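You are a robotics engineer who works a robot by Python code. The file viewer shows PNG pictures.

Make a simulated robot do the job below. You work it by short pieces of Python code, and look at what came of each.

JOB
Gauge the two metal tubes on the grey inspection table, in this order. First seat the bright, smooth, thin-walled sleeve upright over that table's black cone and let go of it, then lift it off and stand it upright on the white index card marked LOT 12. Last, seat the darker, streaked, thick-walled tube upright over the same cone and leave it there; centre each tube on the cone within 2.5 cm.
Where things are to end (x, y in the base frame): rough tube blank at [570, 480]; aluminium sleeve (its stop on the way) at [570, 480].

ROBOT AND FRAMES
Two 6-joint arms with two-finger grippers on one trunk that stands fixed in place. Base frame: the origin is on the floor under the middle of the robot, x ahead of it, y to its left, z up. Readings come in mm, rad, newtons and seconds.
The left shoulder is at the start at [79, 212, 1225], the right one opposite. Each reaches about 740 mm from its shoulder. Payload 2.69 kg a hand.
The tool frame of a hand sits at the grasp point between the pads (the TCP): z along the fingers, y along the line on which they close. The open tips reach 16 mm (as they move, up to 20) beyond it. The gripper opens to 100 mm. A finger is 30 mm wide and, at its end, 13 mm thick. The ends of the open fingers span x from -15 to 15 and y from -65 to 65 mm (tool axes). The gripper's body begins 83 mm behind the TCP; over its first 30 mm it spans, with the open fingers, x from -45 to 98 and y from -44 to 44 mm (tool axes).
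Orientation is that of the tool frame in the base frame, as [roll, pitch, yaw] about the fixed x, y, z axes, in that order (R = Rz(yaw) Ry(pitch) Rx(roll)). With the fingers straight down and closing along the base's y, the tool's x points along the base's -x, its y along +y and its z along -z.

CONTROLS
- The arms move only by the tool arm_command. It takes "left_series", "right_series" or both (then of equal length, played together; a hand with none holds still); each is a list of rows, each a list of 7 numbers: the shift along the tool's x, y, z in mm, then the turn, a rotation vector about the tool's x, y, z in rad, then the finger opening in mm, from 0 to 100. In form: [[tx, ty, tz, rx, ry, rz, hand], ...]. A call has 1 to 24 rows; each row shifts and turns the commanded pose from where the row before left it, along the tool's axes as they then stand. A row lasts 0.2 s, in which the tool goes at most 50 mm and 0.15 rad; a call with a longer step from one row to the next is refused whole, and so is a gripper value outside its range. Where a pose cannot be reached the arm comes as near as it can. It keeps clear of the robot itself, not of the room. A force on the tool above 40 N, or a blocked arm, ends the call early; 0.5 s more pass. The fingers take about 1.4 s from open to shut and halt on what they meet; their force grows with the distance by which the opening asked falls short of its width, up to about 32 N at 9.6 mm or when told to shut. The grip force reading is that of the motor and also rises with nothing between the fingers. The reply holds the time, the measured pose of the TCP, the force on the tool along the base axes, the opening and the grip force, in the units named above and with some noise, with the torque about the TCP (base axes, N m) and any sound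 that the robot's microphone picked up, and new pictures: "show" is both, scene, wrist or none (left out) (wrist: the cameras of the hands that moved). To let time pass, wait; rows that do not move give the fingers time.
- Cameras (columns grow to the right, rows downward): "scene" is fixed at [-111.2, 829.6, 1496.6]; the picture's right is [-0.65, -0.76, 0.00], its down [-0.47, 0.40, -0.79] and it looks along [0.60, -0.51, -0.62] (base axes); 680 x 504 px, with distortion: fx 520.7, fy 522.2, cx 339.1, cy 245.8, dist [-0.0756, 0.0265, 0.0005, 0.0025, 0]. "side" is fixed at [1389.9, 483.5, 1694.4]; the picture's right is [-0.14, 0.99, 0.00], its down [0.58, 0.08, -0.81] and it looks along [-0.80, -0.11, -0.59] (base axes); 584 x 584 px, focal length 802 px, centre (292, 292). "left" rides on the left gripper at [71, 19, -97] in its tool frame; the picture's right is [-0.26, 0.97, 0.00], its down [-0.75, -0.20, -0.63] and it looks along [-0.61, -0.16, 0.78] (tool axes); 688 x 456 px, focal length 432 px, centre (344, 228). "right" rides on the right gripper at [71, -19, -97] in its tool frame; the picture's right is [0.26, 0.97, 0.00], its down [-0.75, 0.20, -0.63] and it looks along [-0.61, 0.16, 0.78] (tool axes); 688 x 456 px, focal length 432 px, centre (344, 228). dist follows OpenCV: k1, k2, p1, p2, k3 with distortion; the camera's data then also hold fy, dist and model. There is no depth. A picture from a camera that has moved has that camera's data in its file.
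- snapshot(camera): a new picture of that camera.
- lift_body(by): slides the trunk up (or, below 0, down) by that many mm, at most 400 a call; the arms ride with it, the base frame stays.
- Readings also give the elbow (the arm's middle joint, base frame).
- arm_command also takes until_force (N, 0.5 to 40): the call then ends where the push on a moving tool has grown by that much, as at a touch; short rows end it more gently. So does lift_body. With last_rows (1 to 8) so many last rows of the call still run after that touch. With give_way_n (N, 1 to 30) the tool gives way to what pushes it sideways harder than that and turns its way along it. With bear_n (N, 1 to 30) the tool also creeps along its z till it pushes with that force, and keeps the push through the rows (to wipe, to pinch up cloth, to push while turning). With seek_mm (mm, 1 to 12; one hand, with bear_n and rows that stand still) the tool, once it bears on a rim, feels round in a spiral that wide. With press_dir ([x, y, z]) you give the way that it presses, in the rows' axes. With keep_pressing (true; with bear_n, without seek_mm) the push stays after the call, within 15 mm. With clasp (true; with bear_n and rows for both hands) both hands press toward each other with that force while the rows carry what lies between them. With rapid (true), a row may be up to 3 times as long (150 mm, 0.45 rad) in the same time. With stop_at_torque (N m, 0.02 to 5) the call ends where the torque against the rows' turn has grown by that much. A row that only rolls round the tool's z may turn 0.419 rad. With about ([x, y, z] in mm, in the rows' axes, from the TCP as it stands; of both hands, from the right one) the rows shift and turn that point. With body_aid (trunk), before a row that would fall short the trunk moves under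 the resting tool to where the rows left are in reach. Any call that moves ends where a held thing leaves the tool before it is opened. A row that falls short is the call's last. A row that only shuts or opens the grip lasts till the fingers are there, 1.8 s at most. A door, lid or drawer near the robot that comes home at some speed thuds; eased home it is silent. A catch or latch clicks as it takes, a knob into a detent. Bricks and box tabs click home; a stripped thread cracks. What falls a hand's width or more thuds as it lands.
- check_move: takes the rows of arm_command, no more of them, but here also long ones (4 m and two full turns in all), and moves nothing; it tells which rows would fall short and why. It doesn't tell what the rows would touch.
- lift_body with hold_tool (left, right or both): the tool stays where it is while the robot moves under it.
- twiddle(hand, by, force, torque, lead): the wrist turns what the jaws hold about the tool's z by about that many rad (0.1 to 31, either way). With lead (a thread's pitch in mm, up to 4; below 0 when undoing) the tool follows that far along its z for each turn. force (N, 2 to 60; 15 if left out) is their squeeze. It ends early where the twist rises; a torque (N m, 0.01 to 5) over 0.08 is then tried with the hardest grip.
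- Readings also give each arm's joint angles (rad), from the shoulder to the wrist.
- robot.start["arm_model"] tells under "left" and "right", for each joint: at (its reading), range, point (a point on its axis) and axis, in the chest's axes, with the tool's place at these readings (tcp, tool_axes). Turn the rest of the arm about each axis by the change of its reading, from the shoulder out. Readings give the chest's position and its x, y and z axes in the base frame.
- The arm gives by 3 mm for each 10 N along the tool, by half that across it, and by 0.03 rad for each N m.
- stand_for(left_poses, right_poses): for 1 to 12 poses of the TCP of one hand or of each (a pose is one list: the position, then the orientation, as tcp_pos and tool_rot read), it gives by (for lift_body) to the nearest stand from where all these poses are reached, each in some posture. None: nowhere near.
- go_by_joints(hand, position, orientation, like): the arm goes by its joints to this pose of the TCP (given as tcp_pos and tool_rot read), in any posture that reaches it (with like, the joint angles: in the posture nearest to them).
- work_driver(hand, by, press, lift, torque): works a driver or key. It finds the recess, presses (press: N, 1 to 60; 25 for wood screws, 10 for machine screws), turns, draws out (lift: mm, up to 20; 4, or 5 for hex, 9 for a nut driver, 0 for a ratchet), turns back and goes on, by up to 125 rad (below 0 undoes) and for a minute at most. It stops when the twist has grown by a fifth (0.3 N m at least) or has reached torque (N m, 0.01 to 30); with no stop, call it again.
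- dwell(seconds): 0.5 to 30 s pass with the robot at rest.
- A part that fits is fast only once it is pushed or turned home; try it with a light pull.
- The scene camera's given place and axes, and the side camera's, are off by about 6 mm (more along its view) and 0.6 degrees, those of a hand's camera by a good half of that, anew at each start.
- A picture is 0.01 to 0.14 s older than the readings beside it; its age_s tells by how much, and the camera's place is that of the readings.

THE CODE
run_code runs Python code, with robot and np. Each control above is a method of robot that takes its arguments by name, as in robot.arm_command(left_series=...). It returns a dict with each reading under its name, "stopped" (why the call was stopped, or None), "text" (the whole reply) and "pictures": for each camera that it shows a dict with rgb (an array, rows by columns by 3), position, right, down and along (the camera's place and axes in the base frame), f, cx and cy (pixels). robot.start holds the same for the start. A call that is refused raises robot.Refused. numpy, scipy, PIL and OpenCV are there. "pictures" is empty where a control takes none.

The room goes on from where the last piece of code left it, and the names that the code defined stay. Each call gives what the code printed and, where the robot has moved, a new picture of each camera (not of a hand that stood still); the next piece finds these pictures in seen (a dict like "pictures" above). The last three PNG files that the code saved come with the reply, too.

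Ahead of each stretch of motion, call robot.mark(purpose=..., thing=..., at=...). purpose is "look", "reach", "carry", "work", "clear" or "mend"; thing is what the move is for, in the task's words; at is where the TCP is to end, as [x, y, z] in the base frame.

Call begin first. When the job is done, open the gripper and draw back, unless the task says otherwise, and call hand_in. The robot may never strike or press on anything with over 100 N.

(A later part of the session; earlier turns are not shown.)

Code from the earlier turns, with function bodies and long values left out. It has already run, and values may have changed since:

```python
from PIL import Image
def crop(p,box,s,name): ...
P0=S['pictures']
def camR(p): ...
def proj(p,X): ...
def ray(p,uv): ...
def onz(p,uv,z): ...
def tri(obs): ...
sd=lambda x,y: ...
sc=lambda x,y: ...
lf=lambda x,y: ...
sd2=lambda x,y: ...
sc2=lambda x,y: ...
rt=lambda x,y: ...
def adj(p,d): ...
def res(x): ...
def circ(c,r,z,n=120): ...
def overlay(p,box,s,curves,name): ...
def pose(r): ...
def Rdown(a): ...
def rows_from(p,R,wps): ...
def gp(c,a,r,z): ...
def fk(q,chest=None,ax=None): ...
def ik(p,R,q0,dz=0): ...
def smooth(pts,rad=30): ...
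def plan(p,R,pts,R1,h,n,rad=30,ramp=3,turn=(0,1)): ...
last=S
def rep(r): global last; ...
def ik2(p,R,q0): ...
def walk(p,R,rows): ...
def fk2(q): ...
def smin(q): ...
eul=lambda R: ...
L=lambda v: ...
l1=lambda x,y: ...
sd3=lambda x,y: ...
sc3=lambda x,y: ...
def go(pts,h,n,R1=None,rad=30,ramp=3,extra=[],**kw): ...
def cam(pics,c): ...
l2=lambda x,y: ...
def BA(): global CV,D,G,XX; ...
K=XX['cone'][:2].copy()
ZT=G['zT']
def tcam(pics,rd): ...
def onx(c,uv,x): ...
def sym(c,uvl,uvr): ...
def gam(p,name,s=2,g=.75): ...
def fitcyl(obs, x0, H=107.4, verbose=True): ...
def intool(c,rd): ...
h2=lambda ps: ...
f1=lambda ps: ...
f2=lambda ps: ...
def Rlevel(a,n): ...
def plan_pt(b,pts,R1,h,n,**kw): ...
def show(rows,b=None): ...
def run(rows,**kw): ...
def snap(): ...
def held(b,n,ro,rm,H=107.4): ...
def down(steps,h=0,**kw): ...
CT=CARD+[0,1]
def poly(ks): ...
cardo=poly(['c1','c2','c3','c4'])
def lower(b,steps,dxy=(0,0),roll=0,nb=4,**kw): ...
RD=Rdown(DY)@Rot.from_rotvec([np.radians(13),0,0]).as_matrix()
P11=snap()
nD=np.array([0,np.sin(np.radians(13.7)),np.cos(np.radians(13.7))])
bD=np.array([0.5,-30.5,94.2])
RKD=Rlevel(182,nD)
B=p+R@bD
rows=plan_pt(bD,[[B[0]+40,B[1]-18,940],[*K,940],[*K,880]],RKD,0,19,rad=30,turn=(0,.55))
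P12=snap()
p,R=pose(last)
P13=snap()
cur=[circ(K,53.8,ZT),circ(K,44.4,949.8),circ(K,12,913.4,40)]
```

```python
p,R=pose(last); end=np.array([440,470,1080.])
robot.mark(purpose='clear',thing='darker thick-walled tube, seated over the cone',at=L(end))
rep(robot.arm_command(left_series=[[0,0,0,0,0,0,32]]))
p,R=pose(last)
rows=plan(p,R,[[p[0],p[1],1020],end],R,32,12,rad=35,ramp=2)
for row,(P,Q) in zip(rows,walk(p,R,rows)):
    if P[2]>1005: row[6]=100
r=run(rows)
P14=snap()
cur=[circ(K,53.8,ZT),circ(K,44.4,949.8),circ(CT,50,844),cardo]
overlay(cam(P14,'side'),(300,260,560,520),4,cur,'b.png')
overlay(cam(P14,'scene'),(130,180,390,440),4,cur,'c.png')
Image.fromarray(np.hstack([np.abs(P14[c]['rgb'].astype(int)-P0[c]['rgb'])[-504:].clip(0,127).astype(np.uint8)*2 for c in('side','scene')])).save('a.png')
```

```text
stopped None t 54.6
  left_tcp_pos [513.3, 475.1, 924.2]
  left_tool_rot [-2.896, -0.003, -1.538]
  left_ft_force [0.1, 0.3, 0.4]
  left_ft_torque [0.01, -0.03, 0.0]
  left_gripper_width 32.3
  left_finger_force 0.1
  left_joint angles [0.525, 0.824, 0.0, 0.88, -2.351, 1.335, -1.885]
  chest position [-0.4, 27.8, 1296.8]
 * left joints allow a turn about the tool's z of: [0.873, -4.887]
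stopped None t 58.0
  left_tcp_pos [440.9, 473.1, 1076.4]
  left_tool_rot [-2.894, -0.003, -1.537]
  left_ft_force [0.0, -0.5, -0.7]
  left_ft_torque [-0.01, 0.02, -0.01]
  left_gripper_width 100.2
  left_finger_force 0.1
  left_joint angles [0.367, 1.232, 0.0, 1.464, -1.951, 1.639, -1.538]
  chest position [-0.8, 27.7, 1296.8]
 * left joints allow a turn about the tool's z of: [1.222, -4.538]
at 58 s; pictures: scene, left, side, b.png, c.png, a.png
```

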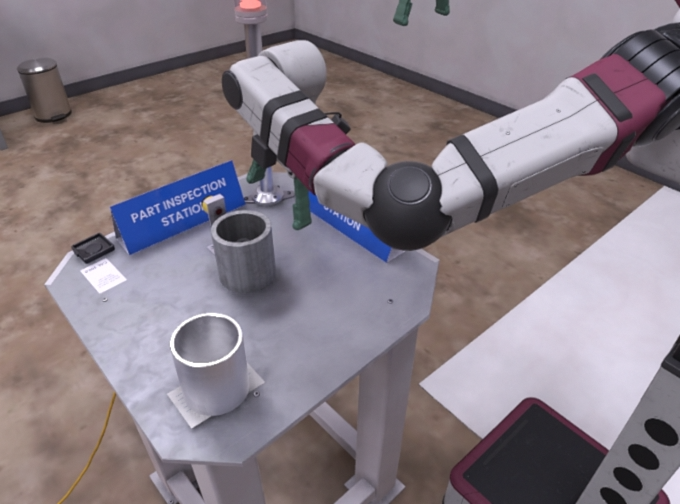

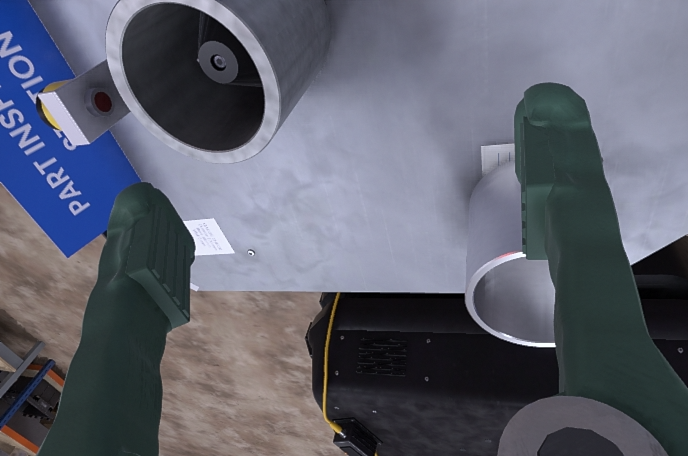

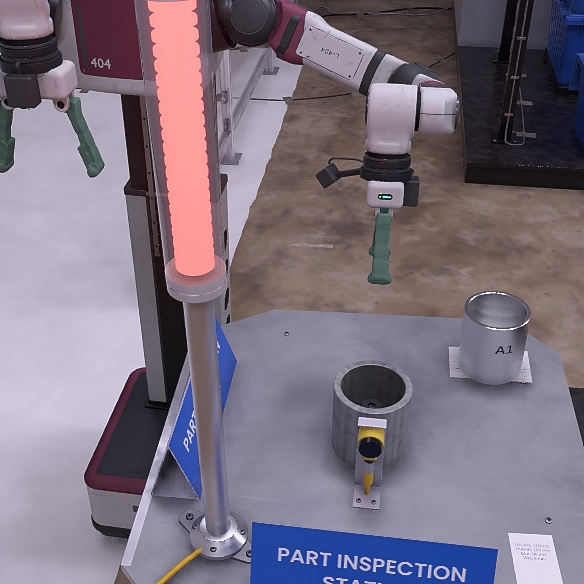

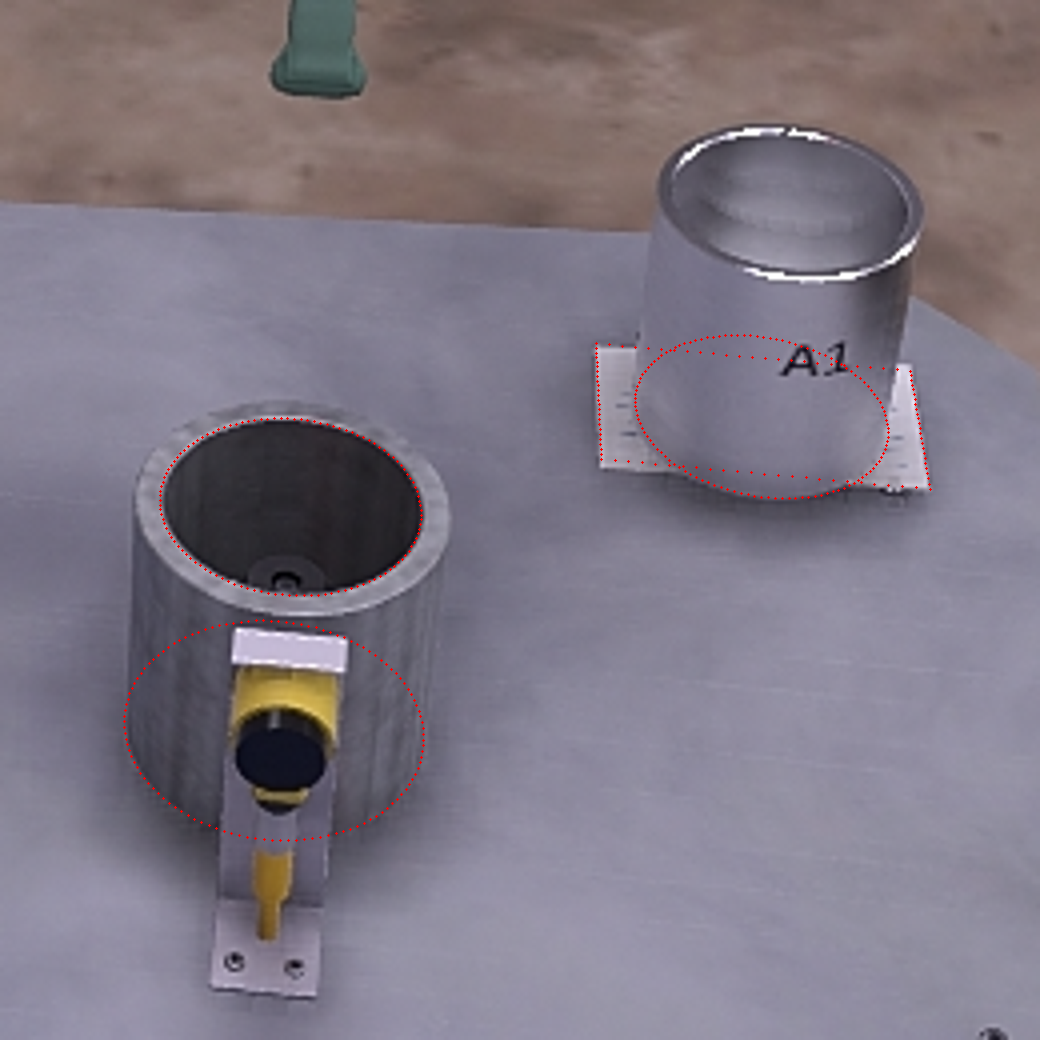

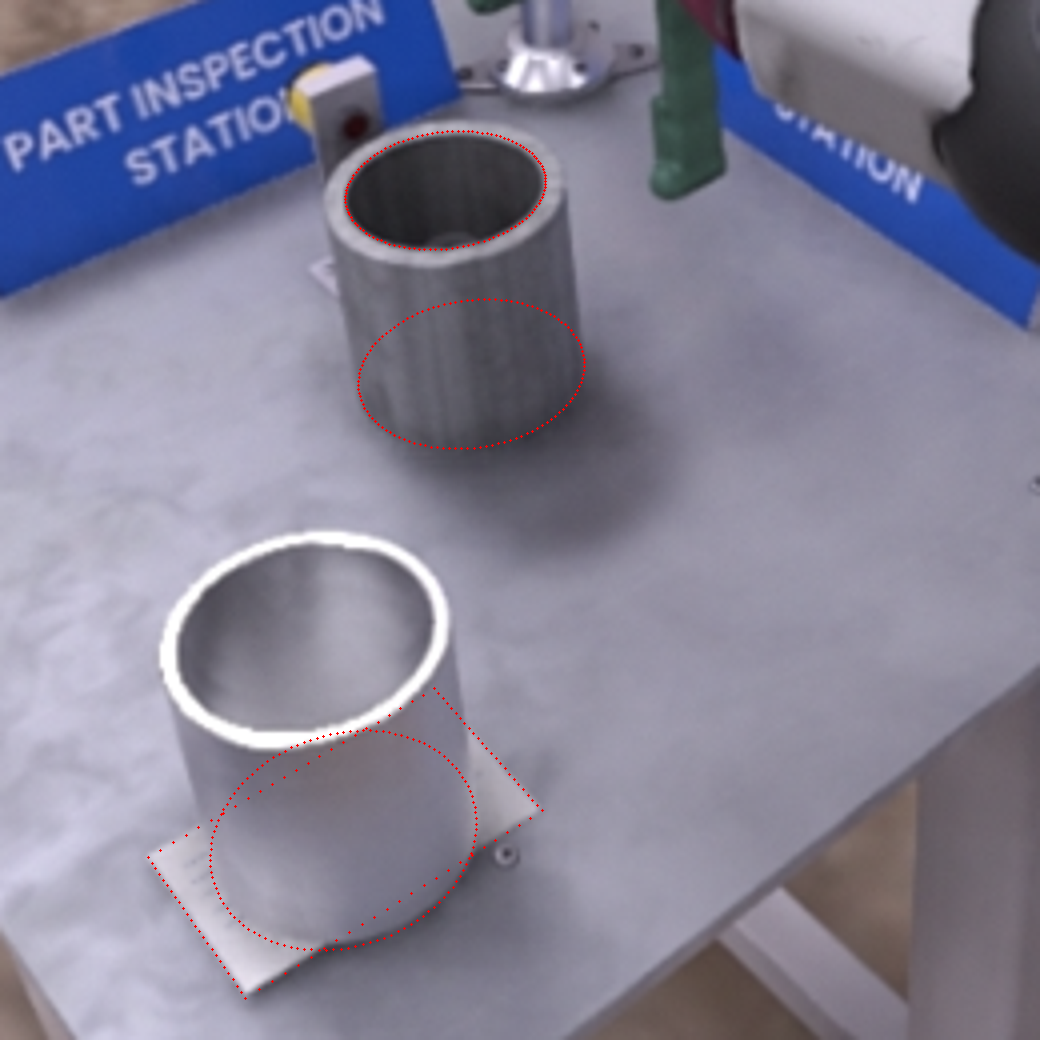

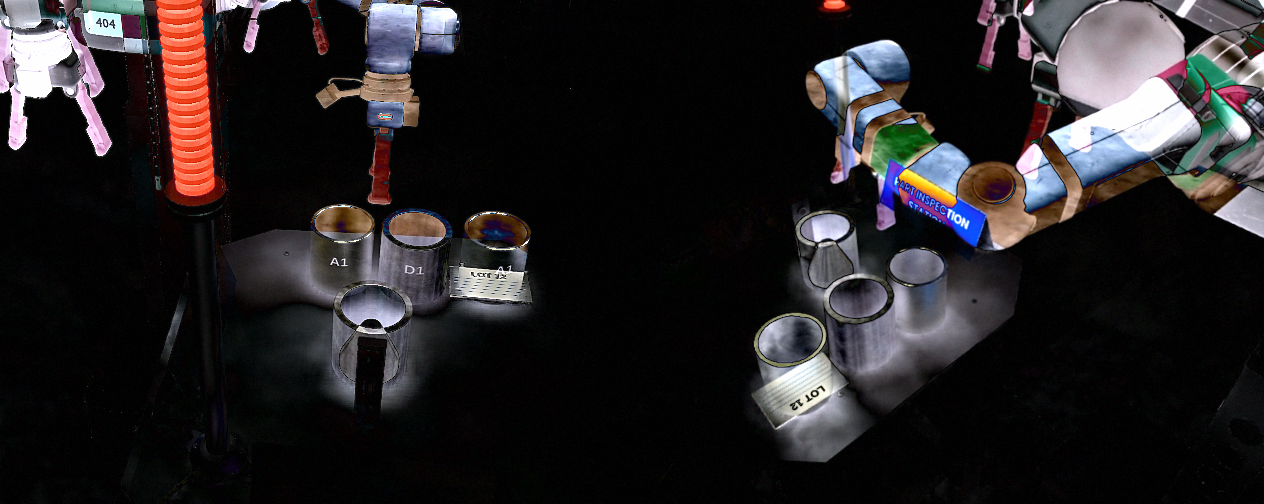

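Request:
hand_in()

```text
Handed in.
```

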